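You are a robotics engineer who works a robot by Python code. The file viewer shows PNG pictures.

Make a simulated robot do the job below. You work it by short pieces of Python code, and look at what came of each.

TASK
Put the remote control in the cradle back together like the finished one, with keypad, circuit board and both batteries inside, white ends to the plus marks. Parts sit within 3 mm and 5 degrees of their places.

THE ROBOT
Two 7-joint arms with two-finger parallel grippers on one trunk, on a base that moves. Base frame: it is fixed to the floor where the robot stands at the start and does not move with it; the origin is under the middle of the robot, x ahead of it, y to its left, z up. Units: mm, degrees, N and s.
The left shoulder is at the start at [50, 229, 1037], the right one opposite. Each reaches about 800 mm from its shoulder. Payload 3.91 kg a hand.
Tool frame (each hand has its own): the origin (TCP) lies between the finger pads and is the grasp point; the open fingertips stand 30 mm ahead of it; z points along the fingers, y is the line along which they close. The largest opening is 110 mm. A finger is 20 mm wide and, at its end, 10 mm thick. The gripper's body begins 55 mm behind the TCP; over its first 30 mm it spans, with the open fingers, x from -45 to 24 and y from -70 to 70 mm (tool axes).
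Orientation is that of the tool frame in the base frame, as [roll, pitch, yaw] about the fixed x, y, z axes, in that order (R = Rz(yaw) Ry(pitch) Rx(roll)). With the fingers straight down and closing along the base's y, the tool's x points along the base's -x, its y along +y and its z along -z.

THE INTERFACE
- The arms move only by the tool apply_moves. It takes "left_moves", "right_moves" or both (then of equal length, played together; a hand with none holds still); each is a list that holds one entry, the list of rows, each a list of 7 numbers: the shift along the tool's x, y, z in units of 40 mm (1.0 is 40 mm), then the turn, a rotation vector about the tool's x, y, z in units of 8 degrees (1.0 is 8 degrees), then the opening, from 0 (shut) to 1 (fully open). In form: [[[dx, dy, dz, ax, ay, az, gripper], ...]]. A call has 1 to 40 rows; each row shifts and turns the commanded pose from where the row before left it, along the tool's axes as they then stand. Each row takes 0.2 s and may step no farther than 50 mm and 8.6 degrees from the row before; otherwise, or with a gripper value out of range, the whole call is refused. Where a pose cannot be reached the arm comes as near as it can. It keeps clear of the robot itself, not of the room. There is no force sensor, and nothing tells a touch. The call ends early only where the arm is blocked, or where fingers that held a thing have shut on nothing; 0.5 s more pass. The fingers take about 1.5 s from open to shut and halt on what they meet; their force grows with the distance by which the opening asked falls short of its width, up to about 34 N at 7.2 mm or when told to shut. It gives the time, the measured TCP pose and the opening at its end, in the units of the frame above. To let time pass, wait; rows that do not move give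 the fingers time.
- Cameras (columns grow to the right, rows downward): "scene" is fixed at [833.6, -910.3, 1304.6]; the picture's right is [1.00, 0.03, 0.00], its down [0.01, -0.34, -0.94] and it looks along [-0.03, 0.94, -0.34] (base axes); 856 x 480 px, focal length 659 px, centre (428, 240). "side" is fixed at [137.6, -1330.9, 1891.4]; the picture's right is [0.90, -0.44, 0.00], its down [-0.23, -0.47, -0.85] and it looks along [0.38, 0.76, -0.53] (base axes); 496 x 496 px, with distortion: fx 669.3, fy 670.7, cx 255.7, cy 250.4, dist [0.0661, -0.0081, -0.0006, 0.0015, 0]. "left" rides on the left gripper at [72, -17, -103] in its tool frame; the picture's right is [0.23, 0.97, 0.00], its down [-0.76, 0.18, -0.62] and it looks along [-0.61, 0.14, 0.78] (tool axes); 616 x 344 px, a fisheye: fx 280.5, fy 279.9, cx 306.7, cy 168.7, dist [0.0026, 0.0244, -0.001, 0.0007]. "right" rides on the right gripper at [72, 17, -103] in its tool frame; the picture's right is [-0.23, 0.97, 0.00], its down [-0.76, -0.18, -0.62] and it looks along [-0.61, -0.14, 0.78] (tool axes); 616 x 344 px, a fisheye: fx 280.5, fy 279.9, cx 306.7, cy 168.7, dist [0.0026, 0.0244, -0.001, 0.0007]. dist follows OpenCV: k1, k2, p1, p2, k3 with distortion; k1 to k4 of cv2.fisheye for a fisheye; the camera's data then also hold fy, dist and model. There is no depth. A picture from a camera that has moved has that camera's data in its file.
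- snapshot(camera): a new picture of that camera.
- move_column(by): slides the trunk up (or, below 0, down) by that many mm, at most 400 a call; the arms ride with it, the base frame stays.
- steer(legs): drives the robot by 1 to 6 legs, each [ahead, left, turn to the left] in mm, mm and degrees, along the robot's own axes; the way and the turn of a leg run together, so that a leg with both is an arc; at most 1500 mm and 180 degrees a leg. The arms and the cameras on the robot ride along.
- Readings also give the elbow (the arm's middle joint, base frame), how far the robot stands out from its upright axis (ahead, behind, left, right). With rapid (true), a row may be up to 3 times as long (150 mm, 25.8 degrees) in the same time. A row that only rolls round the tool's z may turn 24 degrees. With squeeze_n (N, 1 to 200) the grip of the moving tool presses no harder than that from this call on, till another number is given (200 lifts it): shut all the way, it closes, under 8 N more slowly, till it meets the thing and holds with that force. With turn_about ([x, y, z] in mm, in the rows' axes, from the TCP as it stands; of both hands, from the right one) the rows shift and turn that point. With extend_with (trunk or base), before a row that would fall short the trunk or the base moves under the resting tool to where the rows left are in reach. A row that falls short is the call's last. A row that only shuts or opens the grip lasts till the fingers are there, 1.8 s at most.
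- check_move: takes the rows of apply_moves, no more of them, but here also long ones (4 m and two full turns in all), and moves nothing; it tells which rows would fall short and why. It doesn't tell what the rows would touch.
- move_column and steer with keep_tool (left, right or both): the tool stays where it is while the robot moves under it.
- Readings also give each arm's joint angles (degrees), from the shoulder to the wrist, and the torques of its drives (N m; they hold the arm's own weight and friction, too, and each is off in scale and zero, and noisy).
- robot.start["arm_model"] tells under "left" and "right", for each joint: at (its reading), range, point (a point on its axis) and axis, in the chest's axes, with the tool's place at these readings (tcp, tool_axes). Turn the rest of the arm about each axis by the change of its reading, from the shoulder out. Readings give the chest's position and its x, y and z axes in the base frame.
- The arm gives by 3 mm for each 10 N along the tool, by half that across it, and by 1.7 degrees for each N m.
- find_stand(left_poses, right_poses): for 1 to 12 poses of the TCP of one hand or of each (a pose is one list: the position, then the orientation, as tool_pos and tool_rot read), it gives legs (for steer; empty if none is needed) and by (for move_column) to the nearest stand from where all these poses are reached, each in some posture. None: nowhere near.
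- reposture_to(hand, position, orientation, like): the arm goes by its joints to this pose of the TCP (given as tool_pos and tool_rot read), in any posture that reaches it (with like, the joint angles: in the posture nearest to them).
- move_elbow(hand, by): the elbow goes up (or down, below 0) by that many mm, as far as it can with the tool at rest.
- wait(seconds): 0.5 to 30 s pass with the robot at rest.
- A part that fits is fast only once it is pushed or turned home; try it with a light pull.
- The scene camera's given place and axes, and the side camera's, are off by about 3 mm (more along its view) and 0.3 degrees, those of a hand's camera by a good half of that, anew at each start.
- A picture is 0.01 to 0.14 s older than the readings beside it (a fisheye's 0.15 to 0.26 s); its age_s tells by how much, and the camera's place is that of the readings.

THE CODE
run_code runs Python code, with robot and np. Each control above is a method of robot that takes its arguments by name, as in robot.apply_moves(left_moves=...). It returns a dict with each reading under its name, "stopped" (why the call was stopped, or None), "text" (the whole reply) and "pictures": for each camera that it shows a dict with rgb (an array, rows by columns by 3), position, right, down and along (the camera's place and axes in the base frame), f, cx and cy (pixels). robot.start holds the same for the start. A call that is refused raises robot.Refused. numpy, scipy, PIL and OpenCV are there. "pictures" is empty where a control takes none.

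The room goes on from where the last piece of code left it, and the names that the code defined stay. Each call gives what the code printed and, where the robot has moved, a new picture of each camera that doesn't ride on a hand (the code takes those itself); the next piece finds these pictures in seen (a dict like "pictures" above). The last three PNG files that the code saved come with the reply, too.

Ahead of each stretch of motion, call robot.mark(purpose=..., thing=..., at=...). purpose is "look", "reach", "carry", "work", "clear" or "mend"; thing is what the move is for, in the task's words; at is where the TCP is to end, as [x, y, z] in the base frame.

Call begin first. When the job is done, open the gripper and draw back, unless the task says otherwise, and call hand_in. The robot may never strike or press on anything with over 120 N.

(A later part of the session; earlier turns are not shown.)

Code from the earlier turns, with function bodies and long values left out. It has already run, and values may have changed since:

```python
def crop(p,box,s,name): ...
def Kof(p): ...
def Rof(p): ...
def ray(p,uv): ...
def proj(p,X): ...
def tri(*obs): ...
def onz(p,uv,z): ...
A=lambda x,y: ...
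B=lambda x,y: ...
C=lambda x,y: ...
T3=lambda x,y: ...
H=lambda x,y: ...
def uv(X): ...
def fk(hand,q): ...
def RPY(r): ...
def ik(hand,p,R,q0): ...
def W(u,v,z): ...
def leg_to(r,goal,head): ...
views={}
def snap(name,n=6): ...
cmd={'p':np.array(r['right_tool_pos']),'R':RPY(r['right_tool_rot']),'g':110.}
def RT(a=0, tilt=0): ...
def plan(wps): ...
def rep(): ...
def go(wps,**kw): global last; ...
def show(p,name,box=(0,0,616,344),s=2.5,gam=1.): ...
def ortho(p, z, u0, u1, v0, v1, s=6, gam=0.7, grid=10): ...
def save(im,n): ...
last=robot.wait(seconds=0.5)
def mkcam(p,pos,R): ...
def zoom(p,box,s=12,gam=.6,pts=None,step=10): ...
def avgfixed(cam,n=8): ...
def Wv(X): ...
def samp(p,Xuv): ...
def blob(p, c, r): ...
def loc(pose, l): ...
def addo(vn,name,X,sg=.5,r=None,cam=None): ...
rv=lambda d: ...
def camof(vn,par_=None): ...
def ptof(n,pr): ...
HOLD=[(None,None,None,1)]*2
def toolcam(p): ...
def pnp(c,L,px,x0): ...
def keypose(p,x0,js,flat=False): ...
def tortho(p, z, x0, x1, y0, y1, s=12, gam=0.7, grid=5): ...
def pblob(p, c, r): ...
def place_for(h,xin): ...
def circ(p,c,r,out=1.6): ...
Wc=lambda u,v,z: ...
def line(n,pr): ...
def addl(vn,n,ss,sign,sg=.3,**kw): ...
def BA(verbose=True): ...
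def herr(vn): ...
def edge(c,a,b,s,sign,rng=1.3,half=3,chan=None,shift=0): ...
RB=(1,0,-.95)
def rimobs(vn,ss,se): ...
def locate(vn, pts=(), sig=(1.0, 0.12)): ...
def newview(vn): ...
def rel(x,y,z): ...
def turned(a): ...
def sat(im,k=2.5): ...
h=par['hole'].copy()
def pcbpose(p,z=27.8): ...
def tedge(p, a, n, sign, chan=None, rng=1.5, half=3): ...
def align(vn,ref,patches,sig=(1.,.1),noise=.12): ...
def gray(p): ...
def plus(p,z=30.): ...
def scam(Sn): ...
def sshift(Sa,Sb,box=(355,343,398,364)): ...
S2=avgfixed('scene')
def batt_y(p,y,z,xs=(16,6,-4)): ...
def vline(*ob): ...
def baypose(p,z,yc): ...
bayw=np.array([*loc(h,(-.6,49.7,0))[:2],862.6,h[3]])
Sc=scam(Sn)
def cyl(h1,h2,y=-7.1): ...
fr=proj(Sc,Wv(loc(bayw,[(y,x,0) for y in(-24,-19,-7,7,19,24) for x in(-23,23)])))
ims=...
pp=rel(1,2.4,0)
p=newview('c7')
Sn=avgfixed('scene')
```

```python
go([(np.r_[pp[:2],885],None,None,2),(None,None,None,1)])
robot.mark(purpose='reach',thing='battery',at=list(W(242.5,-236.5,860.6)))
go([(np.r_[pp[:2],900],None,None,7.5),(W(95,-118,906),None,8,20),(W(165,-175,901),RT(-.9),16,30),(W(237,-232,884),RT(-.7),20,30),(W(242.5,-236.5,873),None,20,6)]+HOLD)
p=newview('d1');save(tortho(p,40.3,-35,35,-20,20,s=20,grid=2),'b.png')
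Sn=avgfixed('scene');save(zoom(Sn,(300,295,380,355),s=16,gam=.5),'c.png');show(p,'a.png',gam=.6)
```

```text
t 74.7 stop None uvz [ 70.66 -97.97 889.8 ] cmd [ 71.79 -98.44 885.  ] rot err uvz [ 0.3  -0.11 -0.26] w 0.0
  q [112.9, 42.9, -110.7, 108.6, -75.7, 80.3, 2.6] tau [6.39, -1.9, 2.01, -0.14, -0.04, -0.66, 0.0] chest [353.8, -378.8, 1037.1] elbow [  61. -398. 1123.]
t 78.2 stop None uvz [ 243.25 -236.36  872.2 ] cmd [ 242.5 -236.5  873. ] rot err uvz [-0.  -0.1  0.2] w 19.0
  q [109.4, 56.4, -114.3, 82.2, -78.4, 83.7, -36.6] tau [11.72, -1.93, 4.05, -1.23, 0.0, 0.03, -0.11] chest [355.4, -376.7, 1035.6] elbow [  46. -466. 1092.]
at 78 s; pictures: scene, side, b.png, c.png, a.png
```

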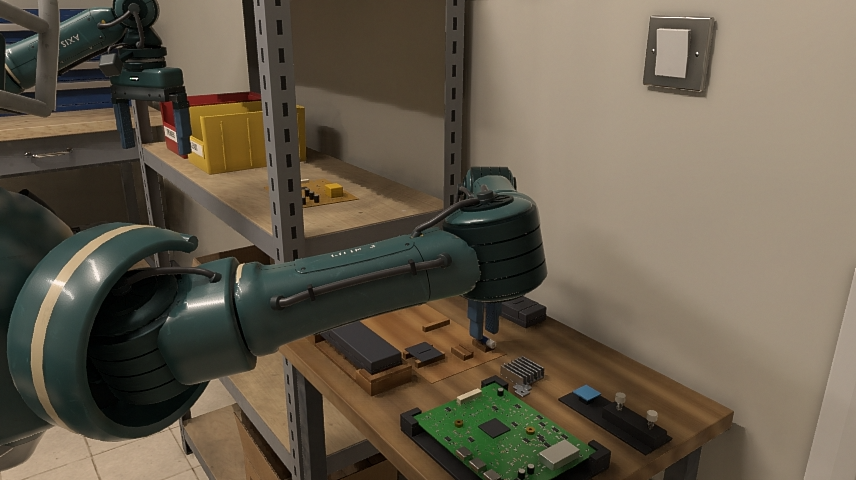

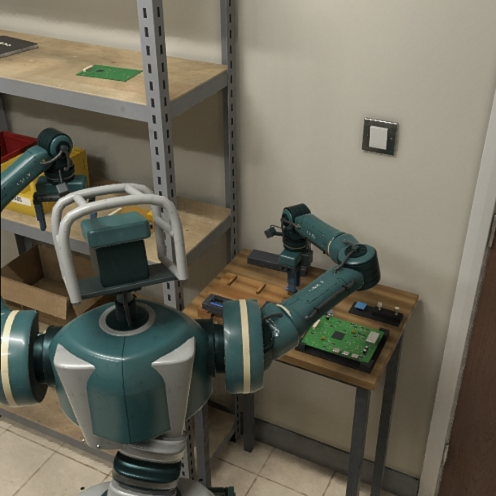

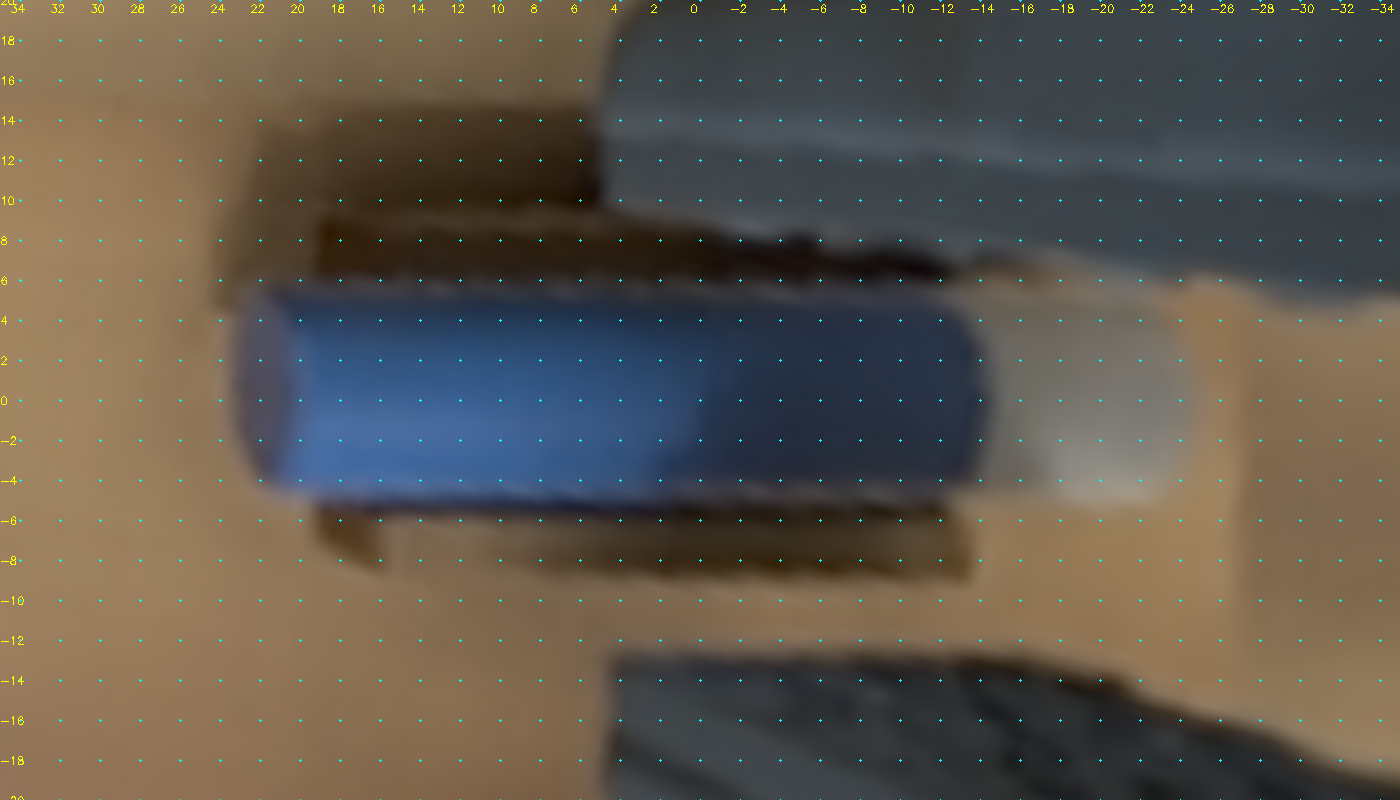

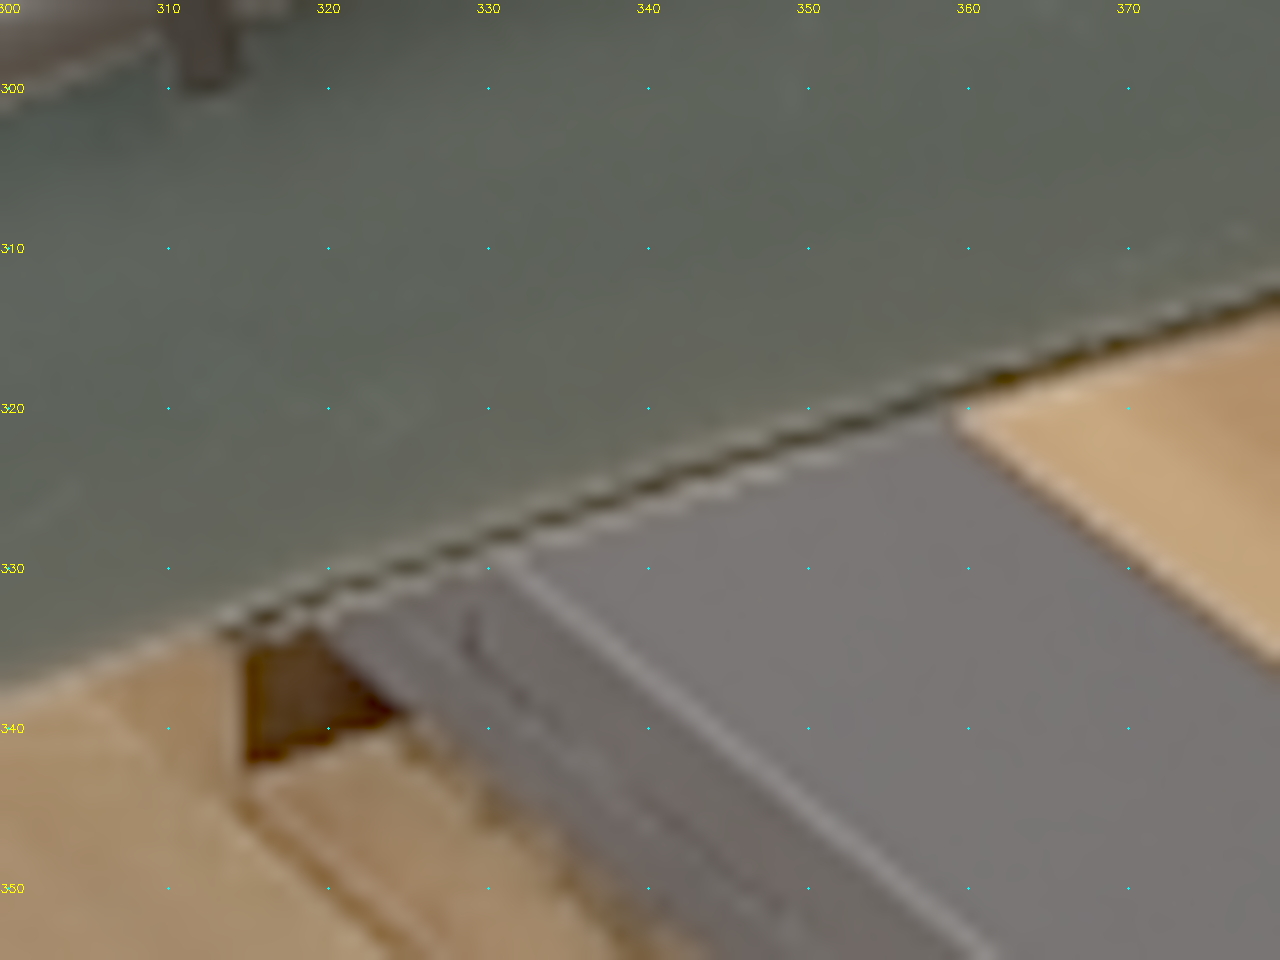

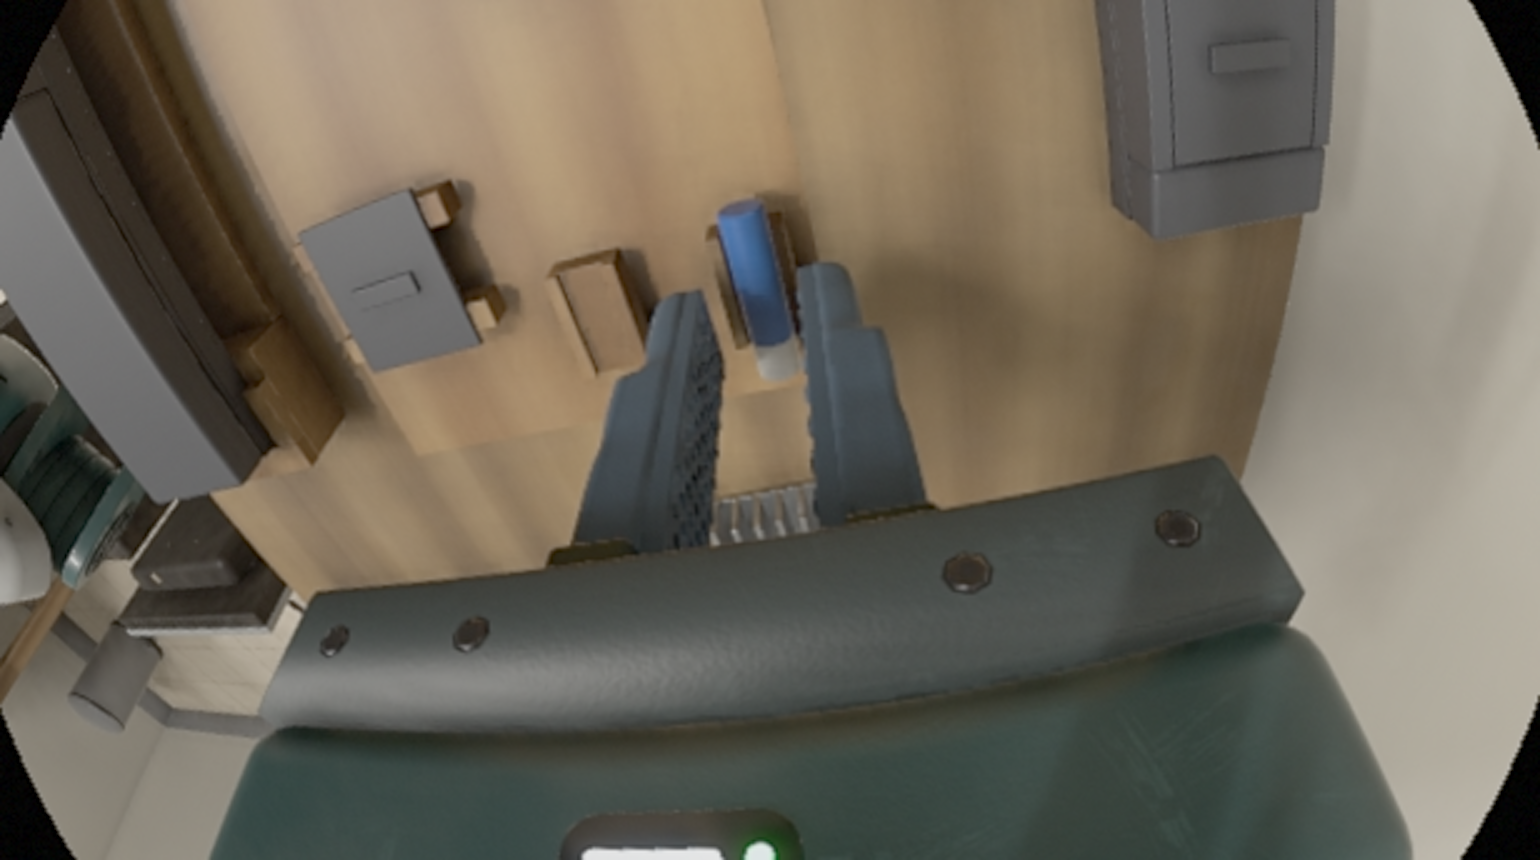

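```python
go([(rel(0,.3,6),None,None,3),(rel(0,.3,12.2),None,None,3),(None,None,None,1),(None,None,0,1),(None,None,0,1)],squeeze_n=10)
assert 8<last['right_grip_width']<11
bay=np.array([74.0,-98.5,863.3,-1.04]);g=loc(bay,(7,0,0))
robot.mark(purpose='carry',thing='battery',at=list(W(g[0],g[1],894.3)))
u0=uv(cmd['p'])
go([(W(u0[0],u0[1],872),None,None,8),(W(212,-212,898),None,None,24),(W(g[0]+9,g[1]-8,907),RT(bay[3]),None,30),(W(g[0],g[1],900),None,None,7)]+HOLD)
p=newview('d2');baypose(p,37.5,-7);save(tortho(p,28,-35,45,-35,20,s=18,grid=2),'b.png');save(tortho(p,37.5,-35,45,-35,20,s=18,grid=2),'c.png')
```

```text
t 80.7 stop None uvz [ 241.48 -236.51  860.2 ] cmd [ 242.8 -236.5  860.8] rot err uvz [ 0.  -0.   0.2] w 9.7
  q [108.1, 56.5, -114.4, 82.3, -78.9, 82.4, -36.6] tau [11.15, -2.56, 3.72, -0.65, 0.03, -0.05, -0.03] chest [355.3, -376.8, 1035.6] elbow [  44. -464. 1091.]
t 83.6 stop None uvz [ 80.12 -99.02 899.4 ] cmd [ 81.   -98.63 900.  ] rot err uvz [-0.1  -0.2  -0.06] w 9.6
  q [114.2, 42.6, -110.9, 106.5, -74.3, 81.5, 0.5] tau [11.08, -1.08, 4.85, -0.89, 0.06, -0.14, 0.1] chest [355.6, -376.7, 1035.4] elbow [  55. -396. 1128.]
sides [[16.039194763378788, -32.01308202612199], [18.035566174619365, -31.545233846805925]] mid [-7.99 -6.75] width [48.05 49.58]
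ends 22.389624155676902 22.127678633506143 -21.441745051125032
at 84 s; pictures: scene, side, b.png, c.png
```

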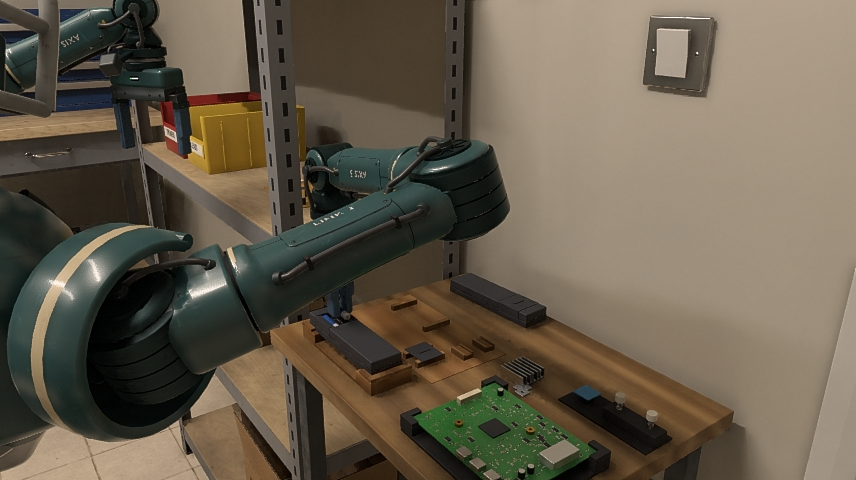

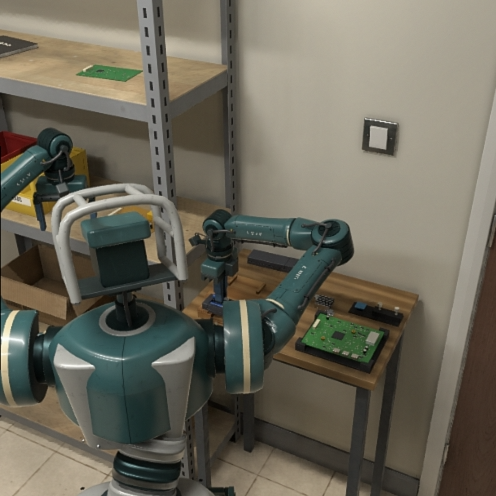

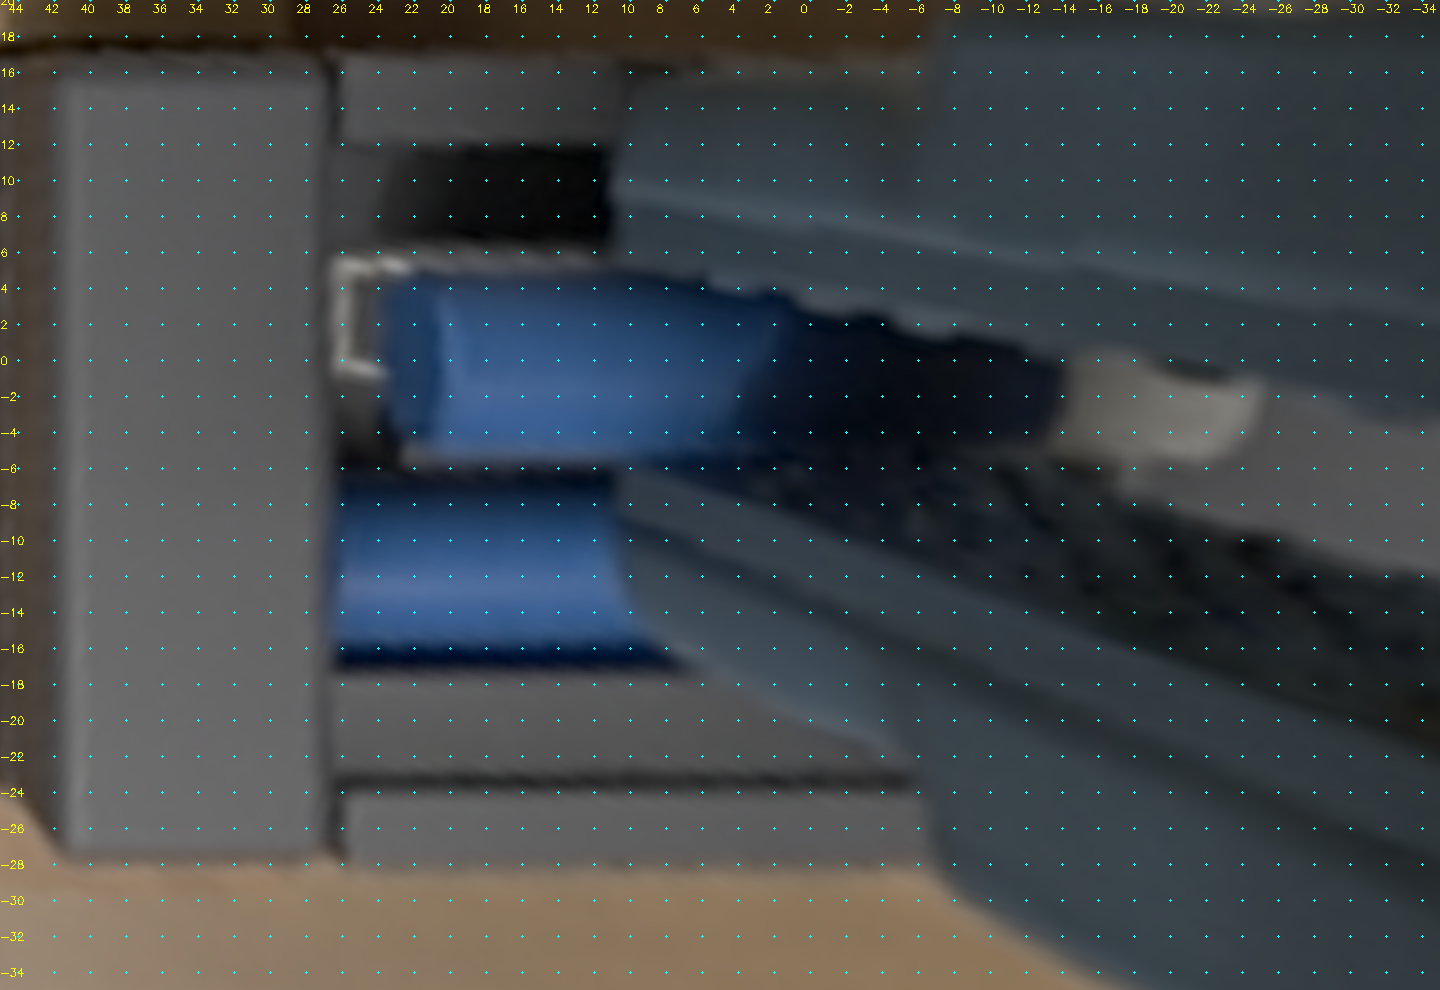

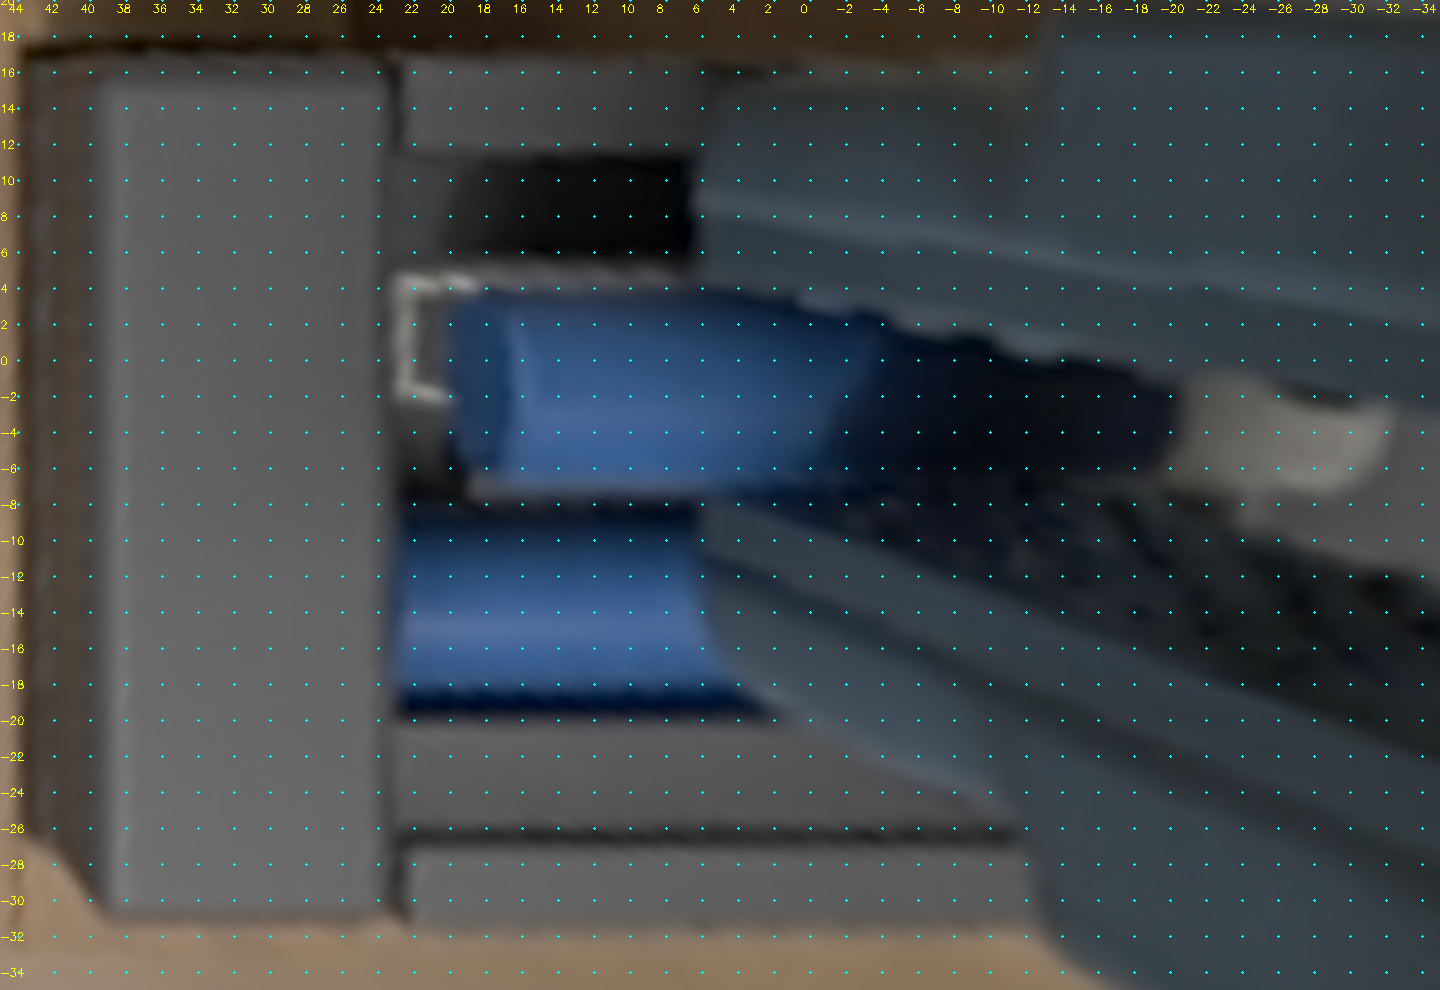

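```python
go([(rel(-.5,-.5,2.5),None,None,1.3),(rel(-.5,-.5,5.5),None,None,1.5)]+HOLD)
p=newview('d3');baypose(p,32,-7.2);save(tortho(p,32,-35,45,-35,20,s=18,grid=2,gam=.6),'a.png')
x1=tedge(p,(22.5,14,32),'x',-1,None,2,1.3);y1=tedge(p,(16,-31.3,32),'y',-1,RB,1.8,2.5);print(x1,y1)
assert abs(x1-22.9)<.5 and abs(y1+31.3)<.6
robot.mark(purpose='clear',thing='battery',at=list(rel(0,-1,-6)))
go([(None,None,16,1),(rel(0,-1,-6),None,None,3)]+HOLD)
p=newview('d4');baypose(p,37.8,-6.2);save(tortho(p,37.8,-35,45,-35,20,s=18,grid=2,gam=.6),'b.png')
Sn=avgfixed('scene');save(zoom(Sn,(300,295,380,355),s=16,gam=.5),'c.png')
```

```text
t 84.9 stop None uvz [ 79.88 -99.97 893.7 ] cmd [ 80.49 -99.12 894.5 ] rot err uvz [-0.1  -0.2  -0.06] w 9.6
  q [113.7, 42.7, -111.2, 106.8, -74.8, 80.9, 0.7] tau [11.71, -1.8, 4.15, -1.12, 0.02, -0.01, 0.0] chest [355.5, -376.7, 1035.4] elbow [  57. -395. 1123.]
sides [[16.88628513814978, -30.97292297792332], [18.811118443735616, -30.46176666911564]] mid [-7.04 -5.83] width [47.86 49.27]
code37:8: RuntimeWarning: invalid value encountered in scalar divide
  i=np.argmax(gq*(abs(ts)<rng));w=np.clip(gq-.6*gq[i],0,None)*(abs(ts-ts[i])<1.2);return np.array(a)@nv+(w*ts).sum()/w.sum()
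ends 22.717382591691408 22.776079190308803 nan
22.71720493256005 -30.97295036232042
t 86.5 stop None uvz [ 79.66 -99.93 899.9 ] cmd [ 79.49 -99.1  900.5 ] rot err uvz [-0.1  -0.2  -0.06] w 16.4
  q [114.2, 42.9, -110.7, 106.9, -74.3, 81.6, 0.7] tau [11.85, -2.02, 4.25, -1.67, -0.06, -0.07, -0.09] chest [355.5, -376.7, 1035.4] elbow [  58. -395. 1126.]
sides [[17.523603300170894, -30.207759859035242], [19.311724369547573, -29.788410712161404]] mid [-6.34 -5.24] width [47.73 49.1 ]
ends 23.735123918403804 23.804189643583232 -24.311631407740567
at 87 s; pictures: scene, side, a.png, b.png, c.png
```

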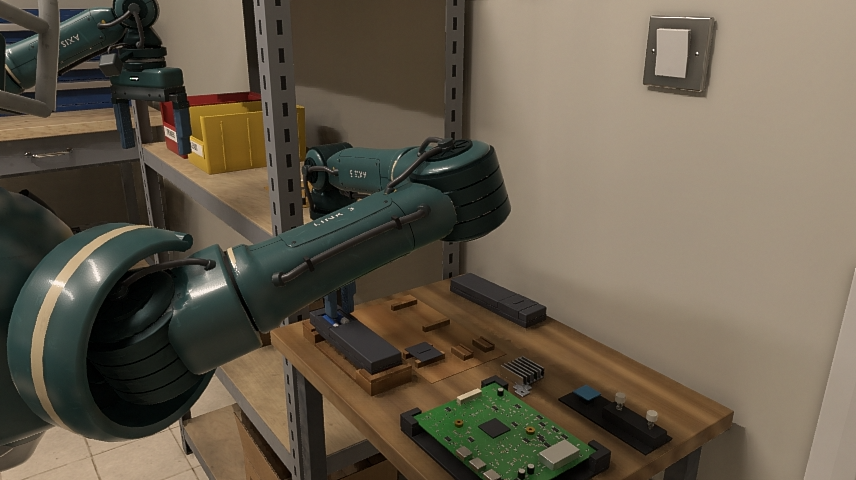

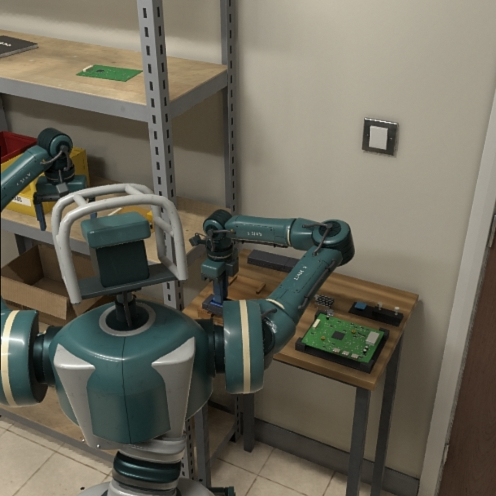

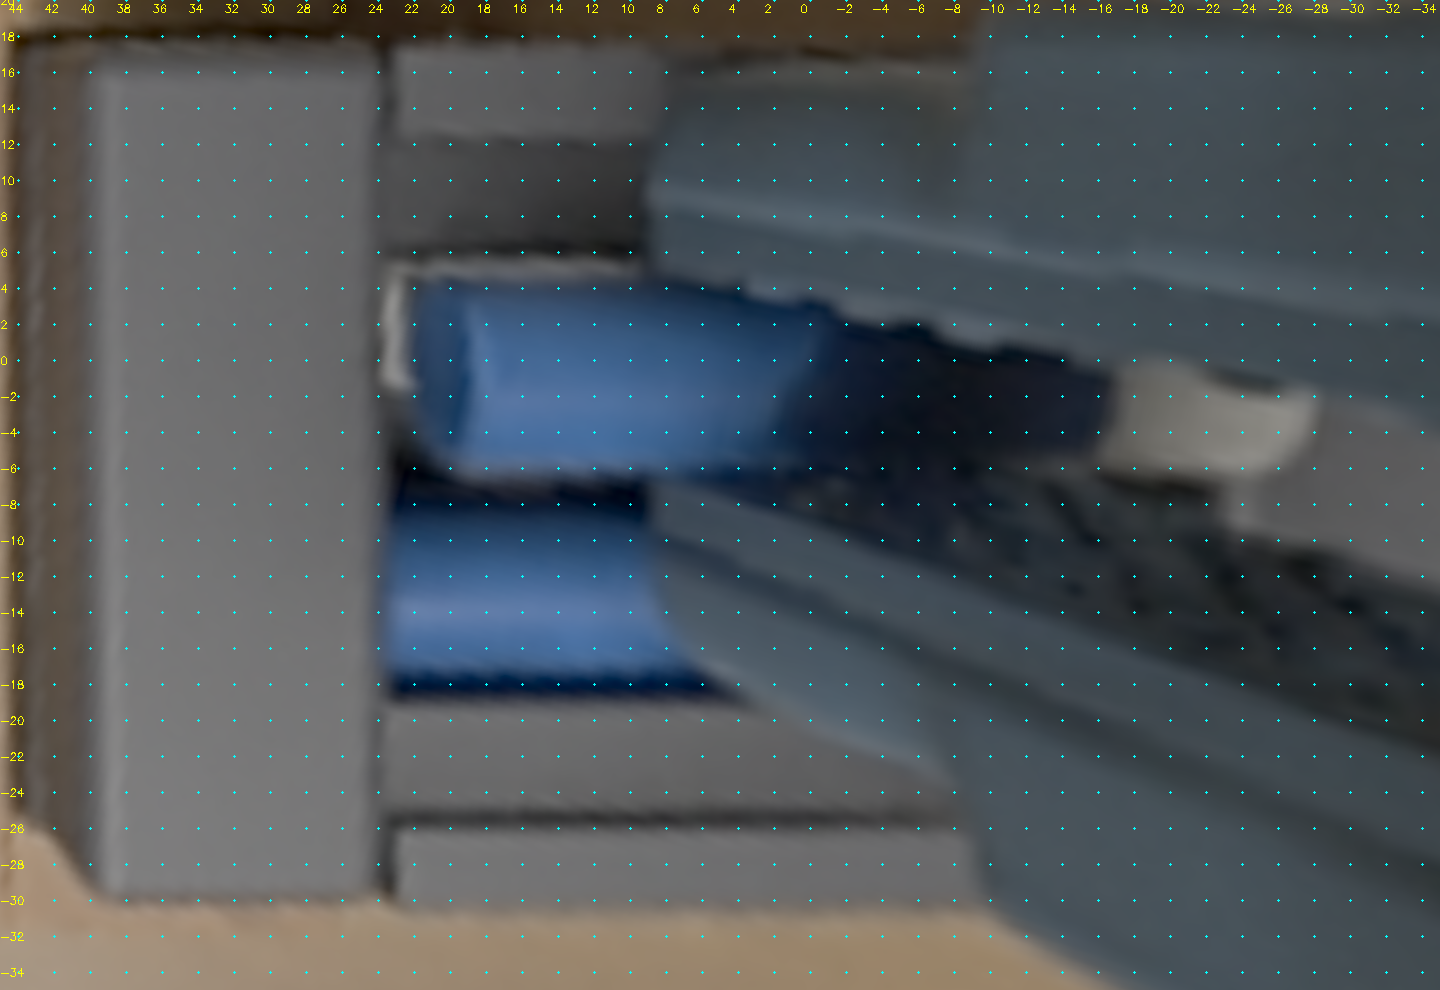

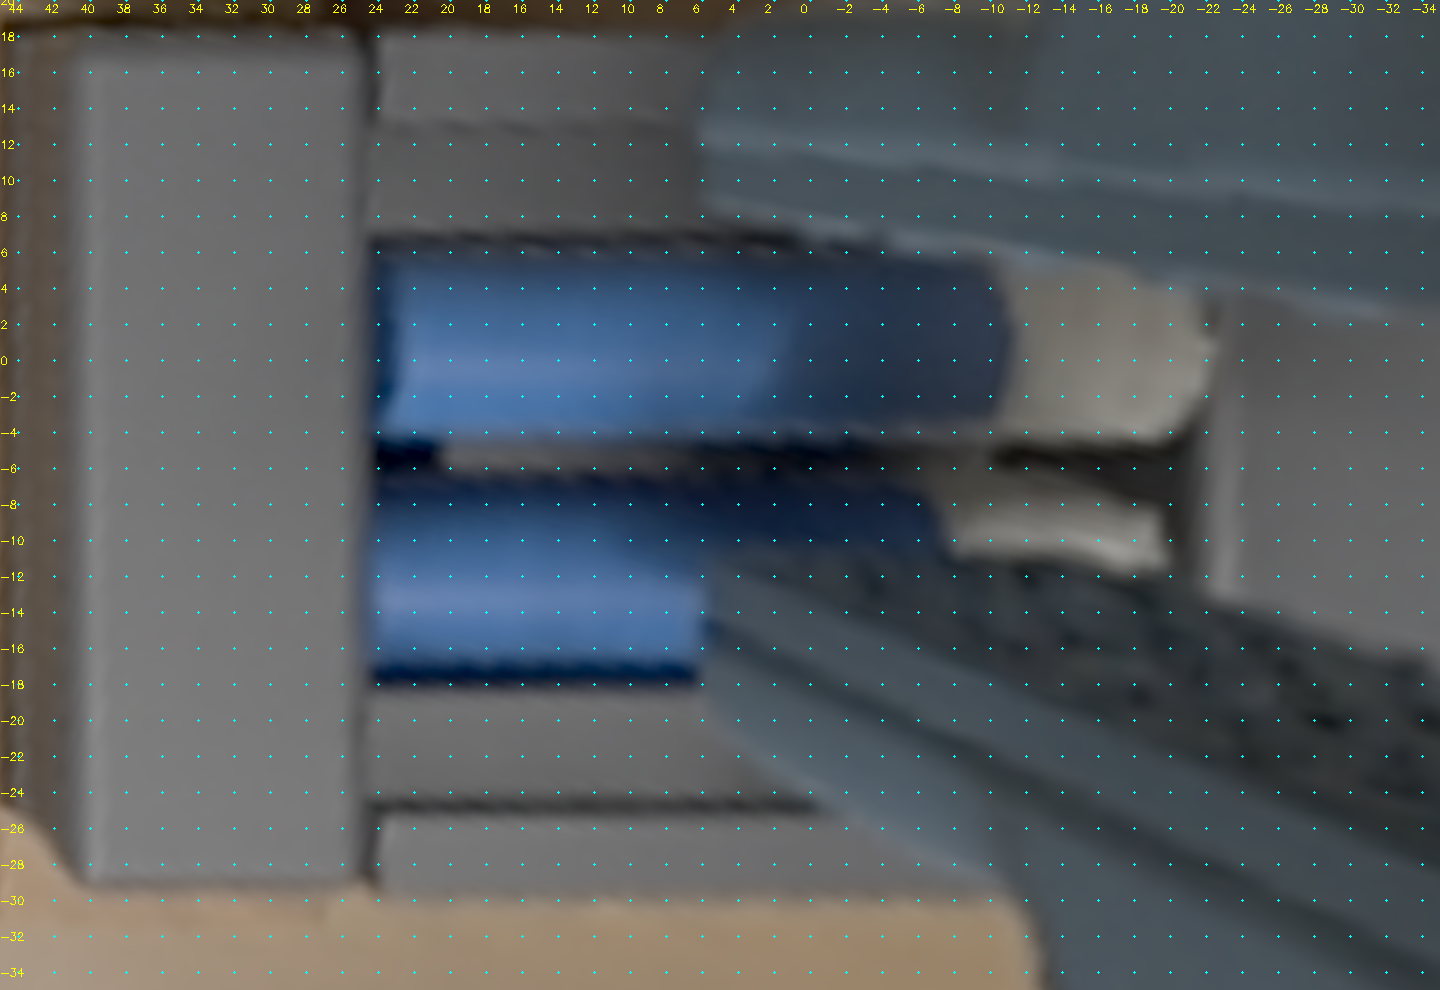

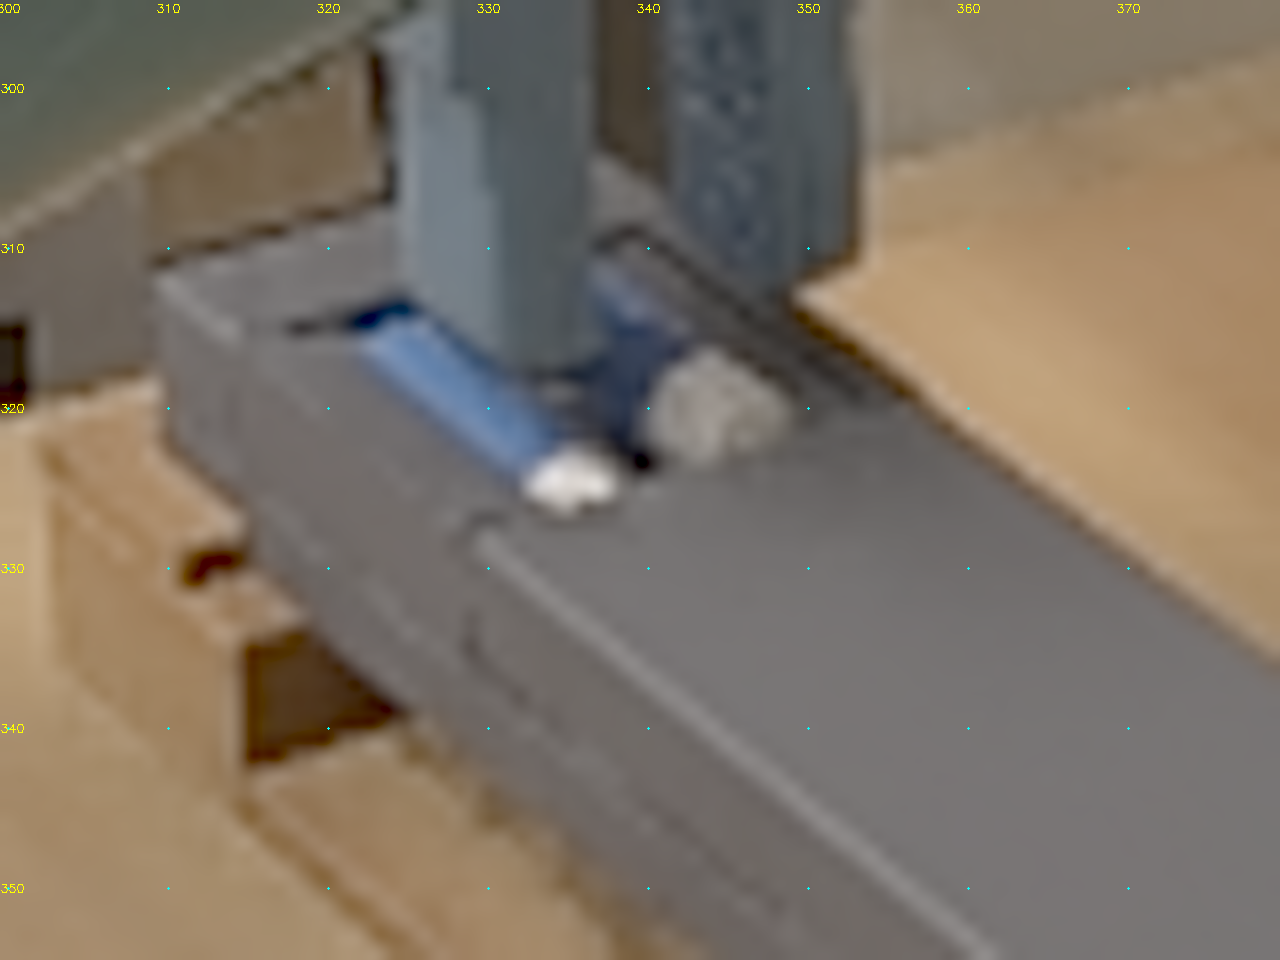

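```python
pp=rel(.8,-4.2,0)
robot.mark(purpose='work',thing='battery',at=[pp[0],pp[1],890.5])
go([(pp,None,0,1.1),(None,None,0,1),(np.r_[pp[:2],897.5],None,None,2),(np.r_[pp[:2],885],None,None,1.6)]+HOLD,squeeze_n=10)
p=newview('d5');baypose(p,28,-2)
assert uv(last['right_tool_pos'])[2]<892
robot.mark(purpose='reach',thing='battery cover of the remote control',at=list(W(152,-210,860)))
go([(np.r_[pp[:2],900],None,None,7.5),(W(88,-116,905),None,12,12),(W(135,-185,898),RT(-.9),28,25),(W(150,-208,882),RT(-.8),34,16),(W(152,-210,870),None,34,6)]+HOLD)
p=newview('e1');show(p,'a.png',gam=.6);save(tortho(p,40,-35,35,-30,30,s=18,grid=2,gam=.55),'b.png')
save(np.vstack([np.hstack([ortho(camof(v),830,127,177,-235,-185,s=10,gam=.55,grid=5) for v in vs]) for vs in[('v2','v6','v9'),('c1','d1','S')]]),'c.png')
```

```text
t 90.0 stop None uvz [ 74.85 -98.46 890.6 ] cmd [ 75.31 -98.22 885.  ] rot err uvz [-0.11 -0.4  -0.16] w 0.2
  q [113.2, 42.6, -111.0, 107.9, -75.7, 80.6, 2.0] tau [6.83, -2.69, 2.18, -0.54, 0.23, -1.13, -0.03] chest [354.2, -377.7, 1035.5] elbow [  61. -396. 1125.]
sides [[21.480148100341196, -26.231256480409424], [22.911866439726122, -25.76395622986094]] mid [-2.38 -1.43] width [47.71 48.68]
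ends 23.148330838878326 23.016559484812877 -22.839536411308963
t 93.1 stop None uvz [ 151.71 -210.91  869.1 ] cmd [ 152. -210.  870.] rot err uvz [ 0.2 -0.2 -0.1] w 34.3
  q [112.2, 61.0, -114.1, 104.5, -80.8, 82.9, -18.5] tau [10.33, -2.34, 4.18, -0.49, 0.03, -0.05, 0.05] chest [354.9, -377.2, 1035.2] elbow [  38. -485. 1092.]
at 93 s; pictures: scene, side, a.png, b.png, c.png
```

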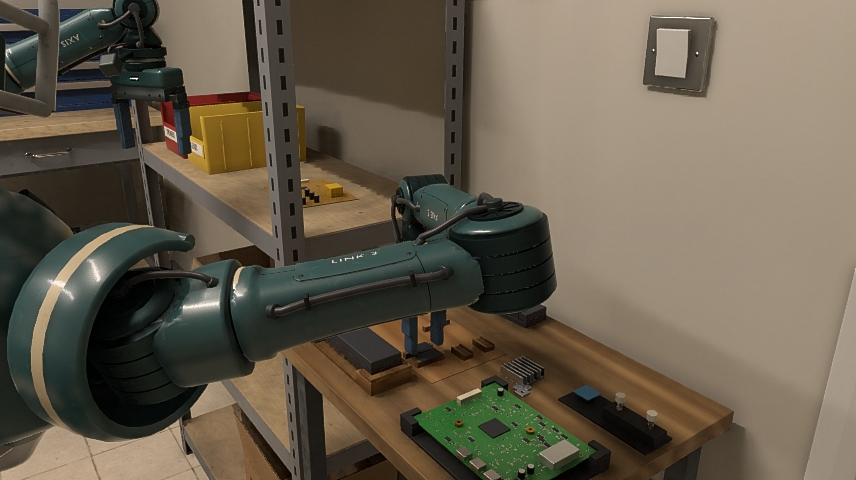

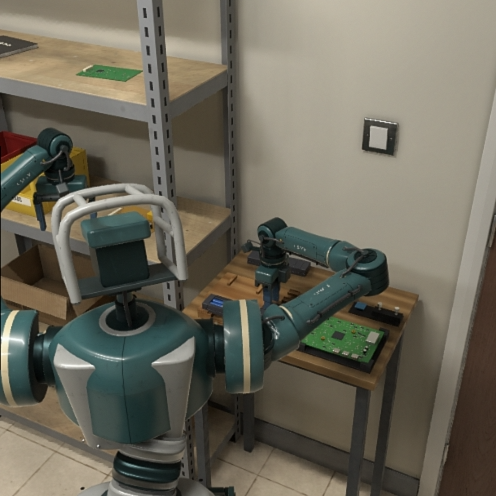

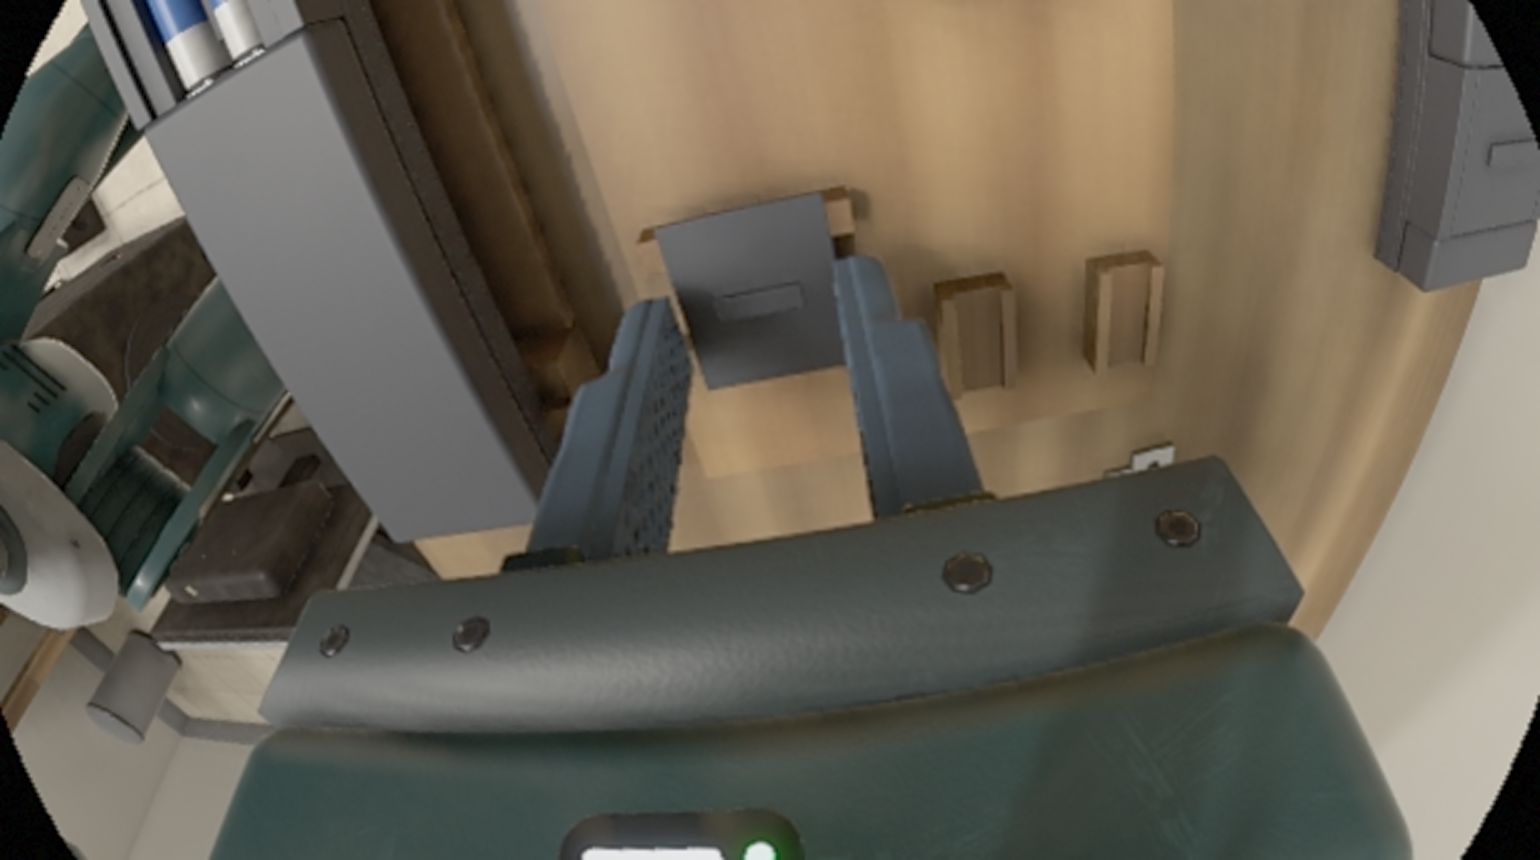

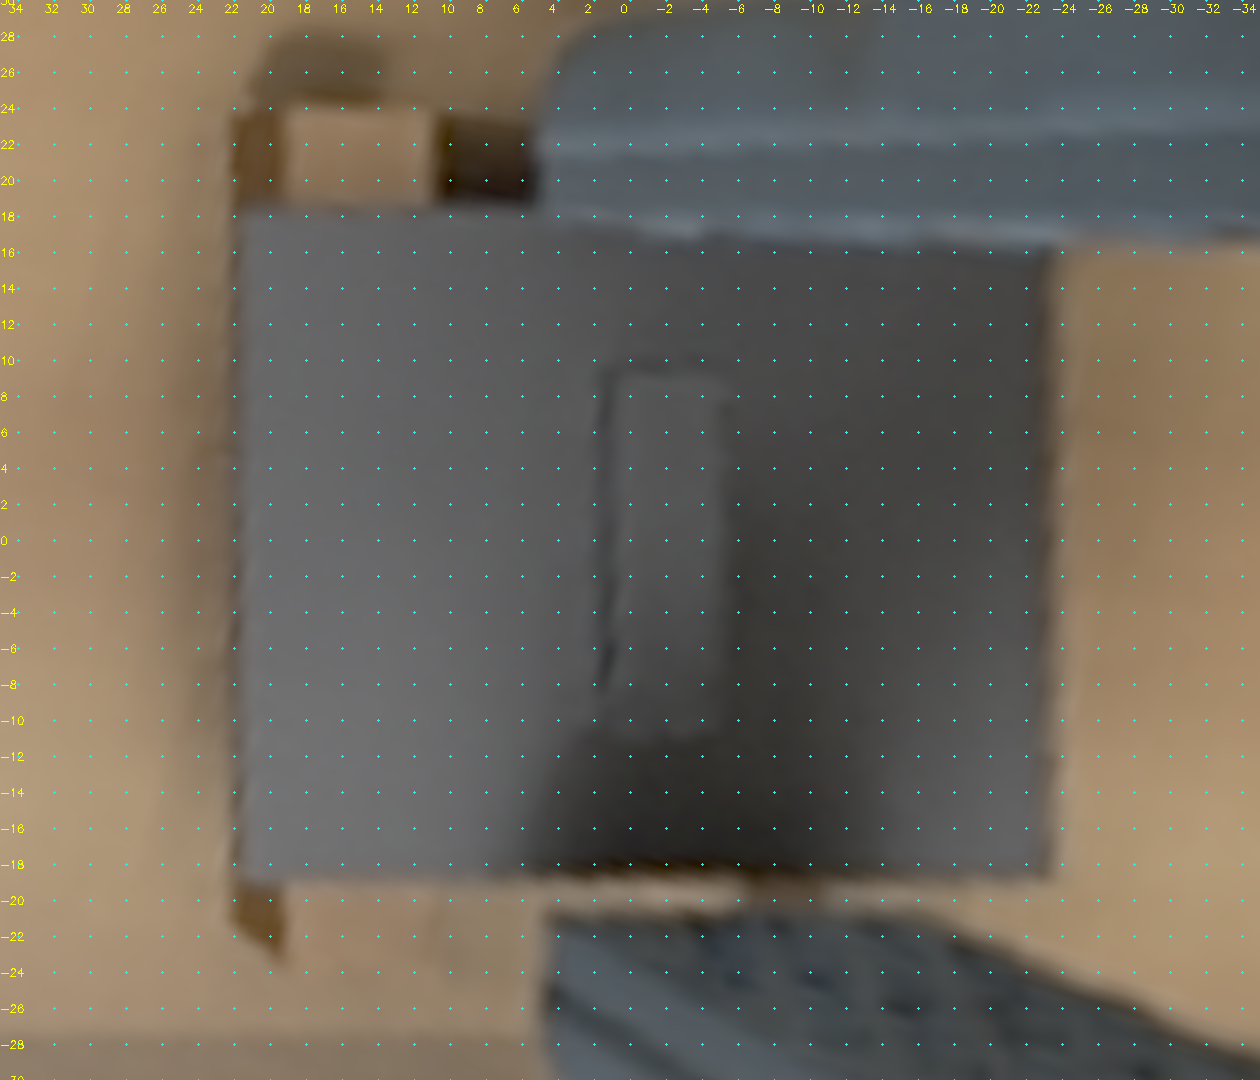

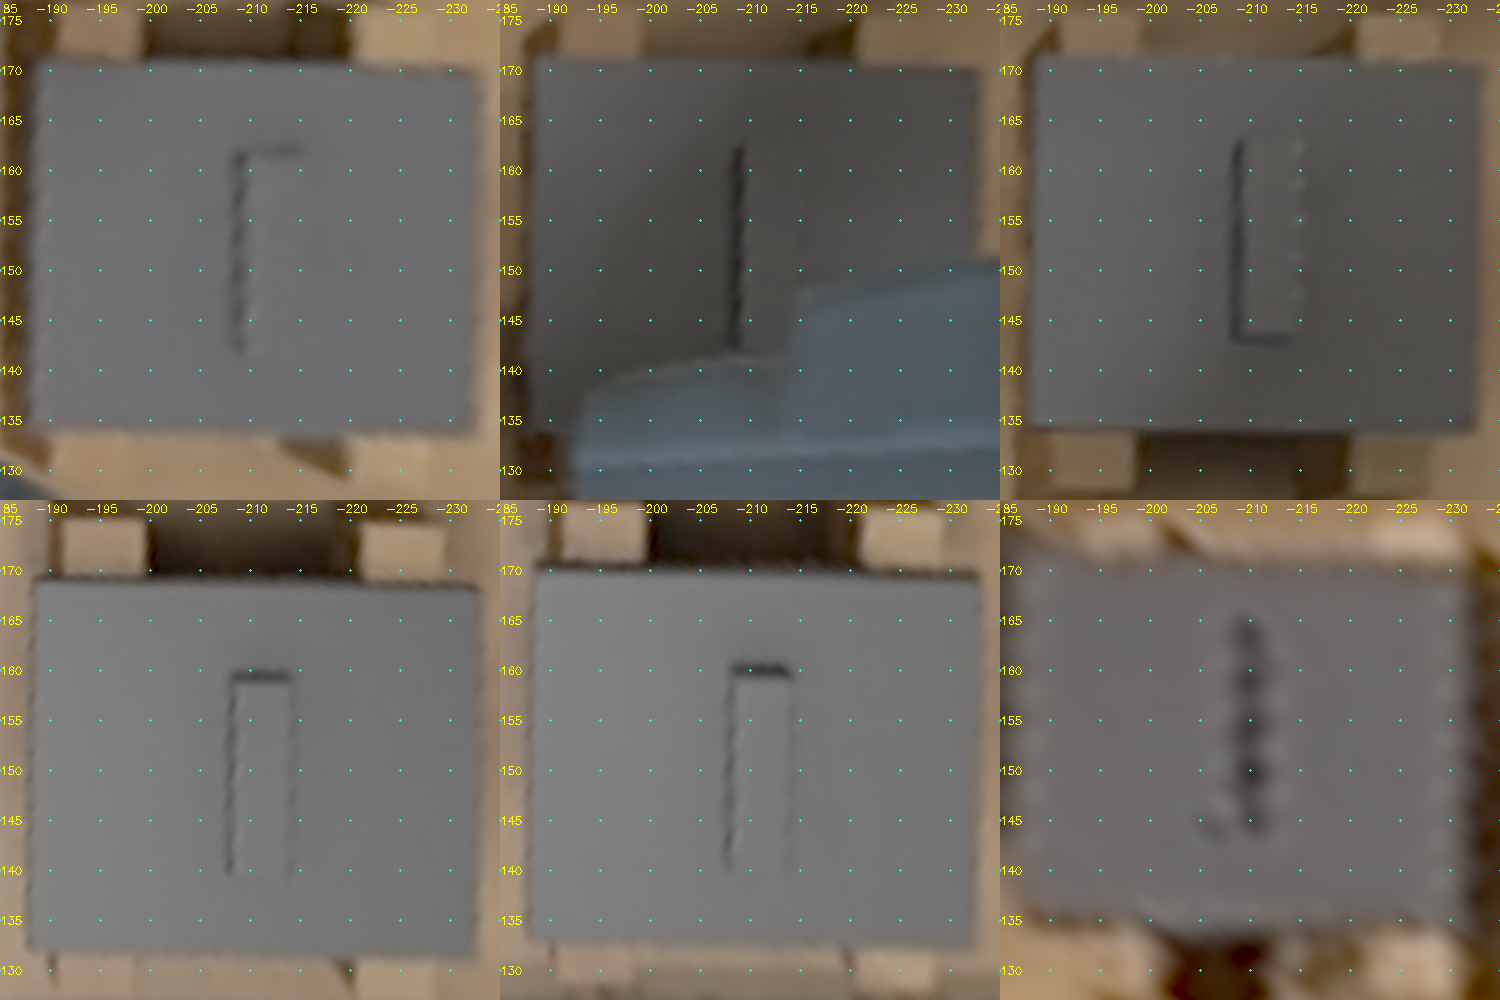

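```python
go([(rel(-.9,-.1,5),None,45,1.7),(rel(-.9,-.1,12),None,None,2.4),(None,None,None,1),(None,None,0,1),(None,None,0,1)],squeeze_n=10)
assert 34<last['right_grip_width']<38
bay=np.array([73.4,-98.7,863.3,-1.04])
robot.mark(purpose='carry',thing='battery cover of the remote control',at=list(W(bay[0],bay[1],894.2)))
u0=uv(cmd['p'])
go([(W(u0[0],u0[1],868),None,None,10),(W(143,-200,898),None,None,17),(W(bay[0]+8,bay[1]-10,905),RT(bay[3]),None,27),(W(bay[0],bay[1],899),None,None,7)]+HOLD)
p=newview('e2');baypose(p,36.5,0);save(tortho(p,28,-35,45,-30,30,s=18,grid=2,gam=.55),'b.png');save(tortho(p,36.5,-35,45,-30,30,s=18,grid=2,gam=.55),'c.png')
```

```text
t 95.8 stop None uvz [ 152.21 -212.06  860.3 ] cmd [ 151.89 -210.9   858.  ] rot err uvz [-0.1 -0.1  0. ] w 36.2
  q [112.6, 60.5, -116.5, 104.5, -81.0, 81.2, -18.6] tau [7.19, -1.95, 2.76, -0.44, -0.35, -0.46, 0.02] chest [354.9, -379.5, 1035.3] elbow [  37. -482. 1093.]
t 98.5 stop None uvz [  72.72 -100.21  897.8 ] cmd [ 73.4 -98.7 899. ] rot err uvz [ 0.1  -0.2   0.14] w 36.2
  q [113.9, 42.9, -110.4, 108.2, -74.8, 81.3, 1.8] tau [11.23, -1.55, 4.33, -0.84, -0.13, -0.21, -0.03] chest [354.8, -377.3, 1036.1] elbow [  60. -398. 1122.]
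sides [[23.461431316173545, -24.559807426644888], [23.21230067083389, -23.99357962505188]] mid [-0.55 -0.39] width [48.02 47.21]
ends 22.67471937141561 22.60221005293125 -25.283342767924495
at 99 s; pictures: scene, side, b.png, c.png
```

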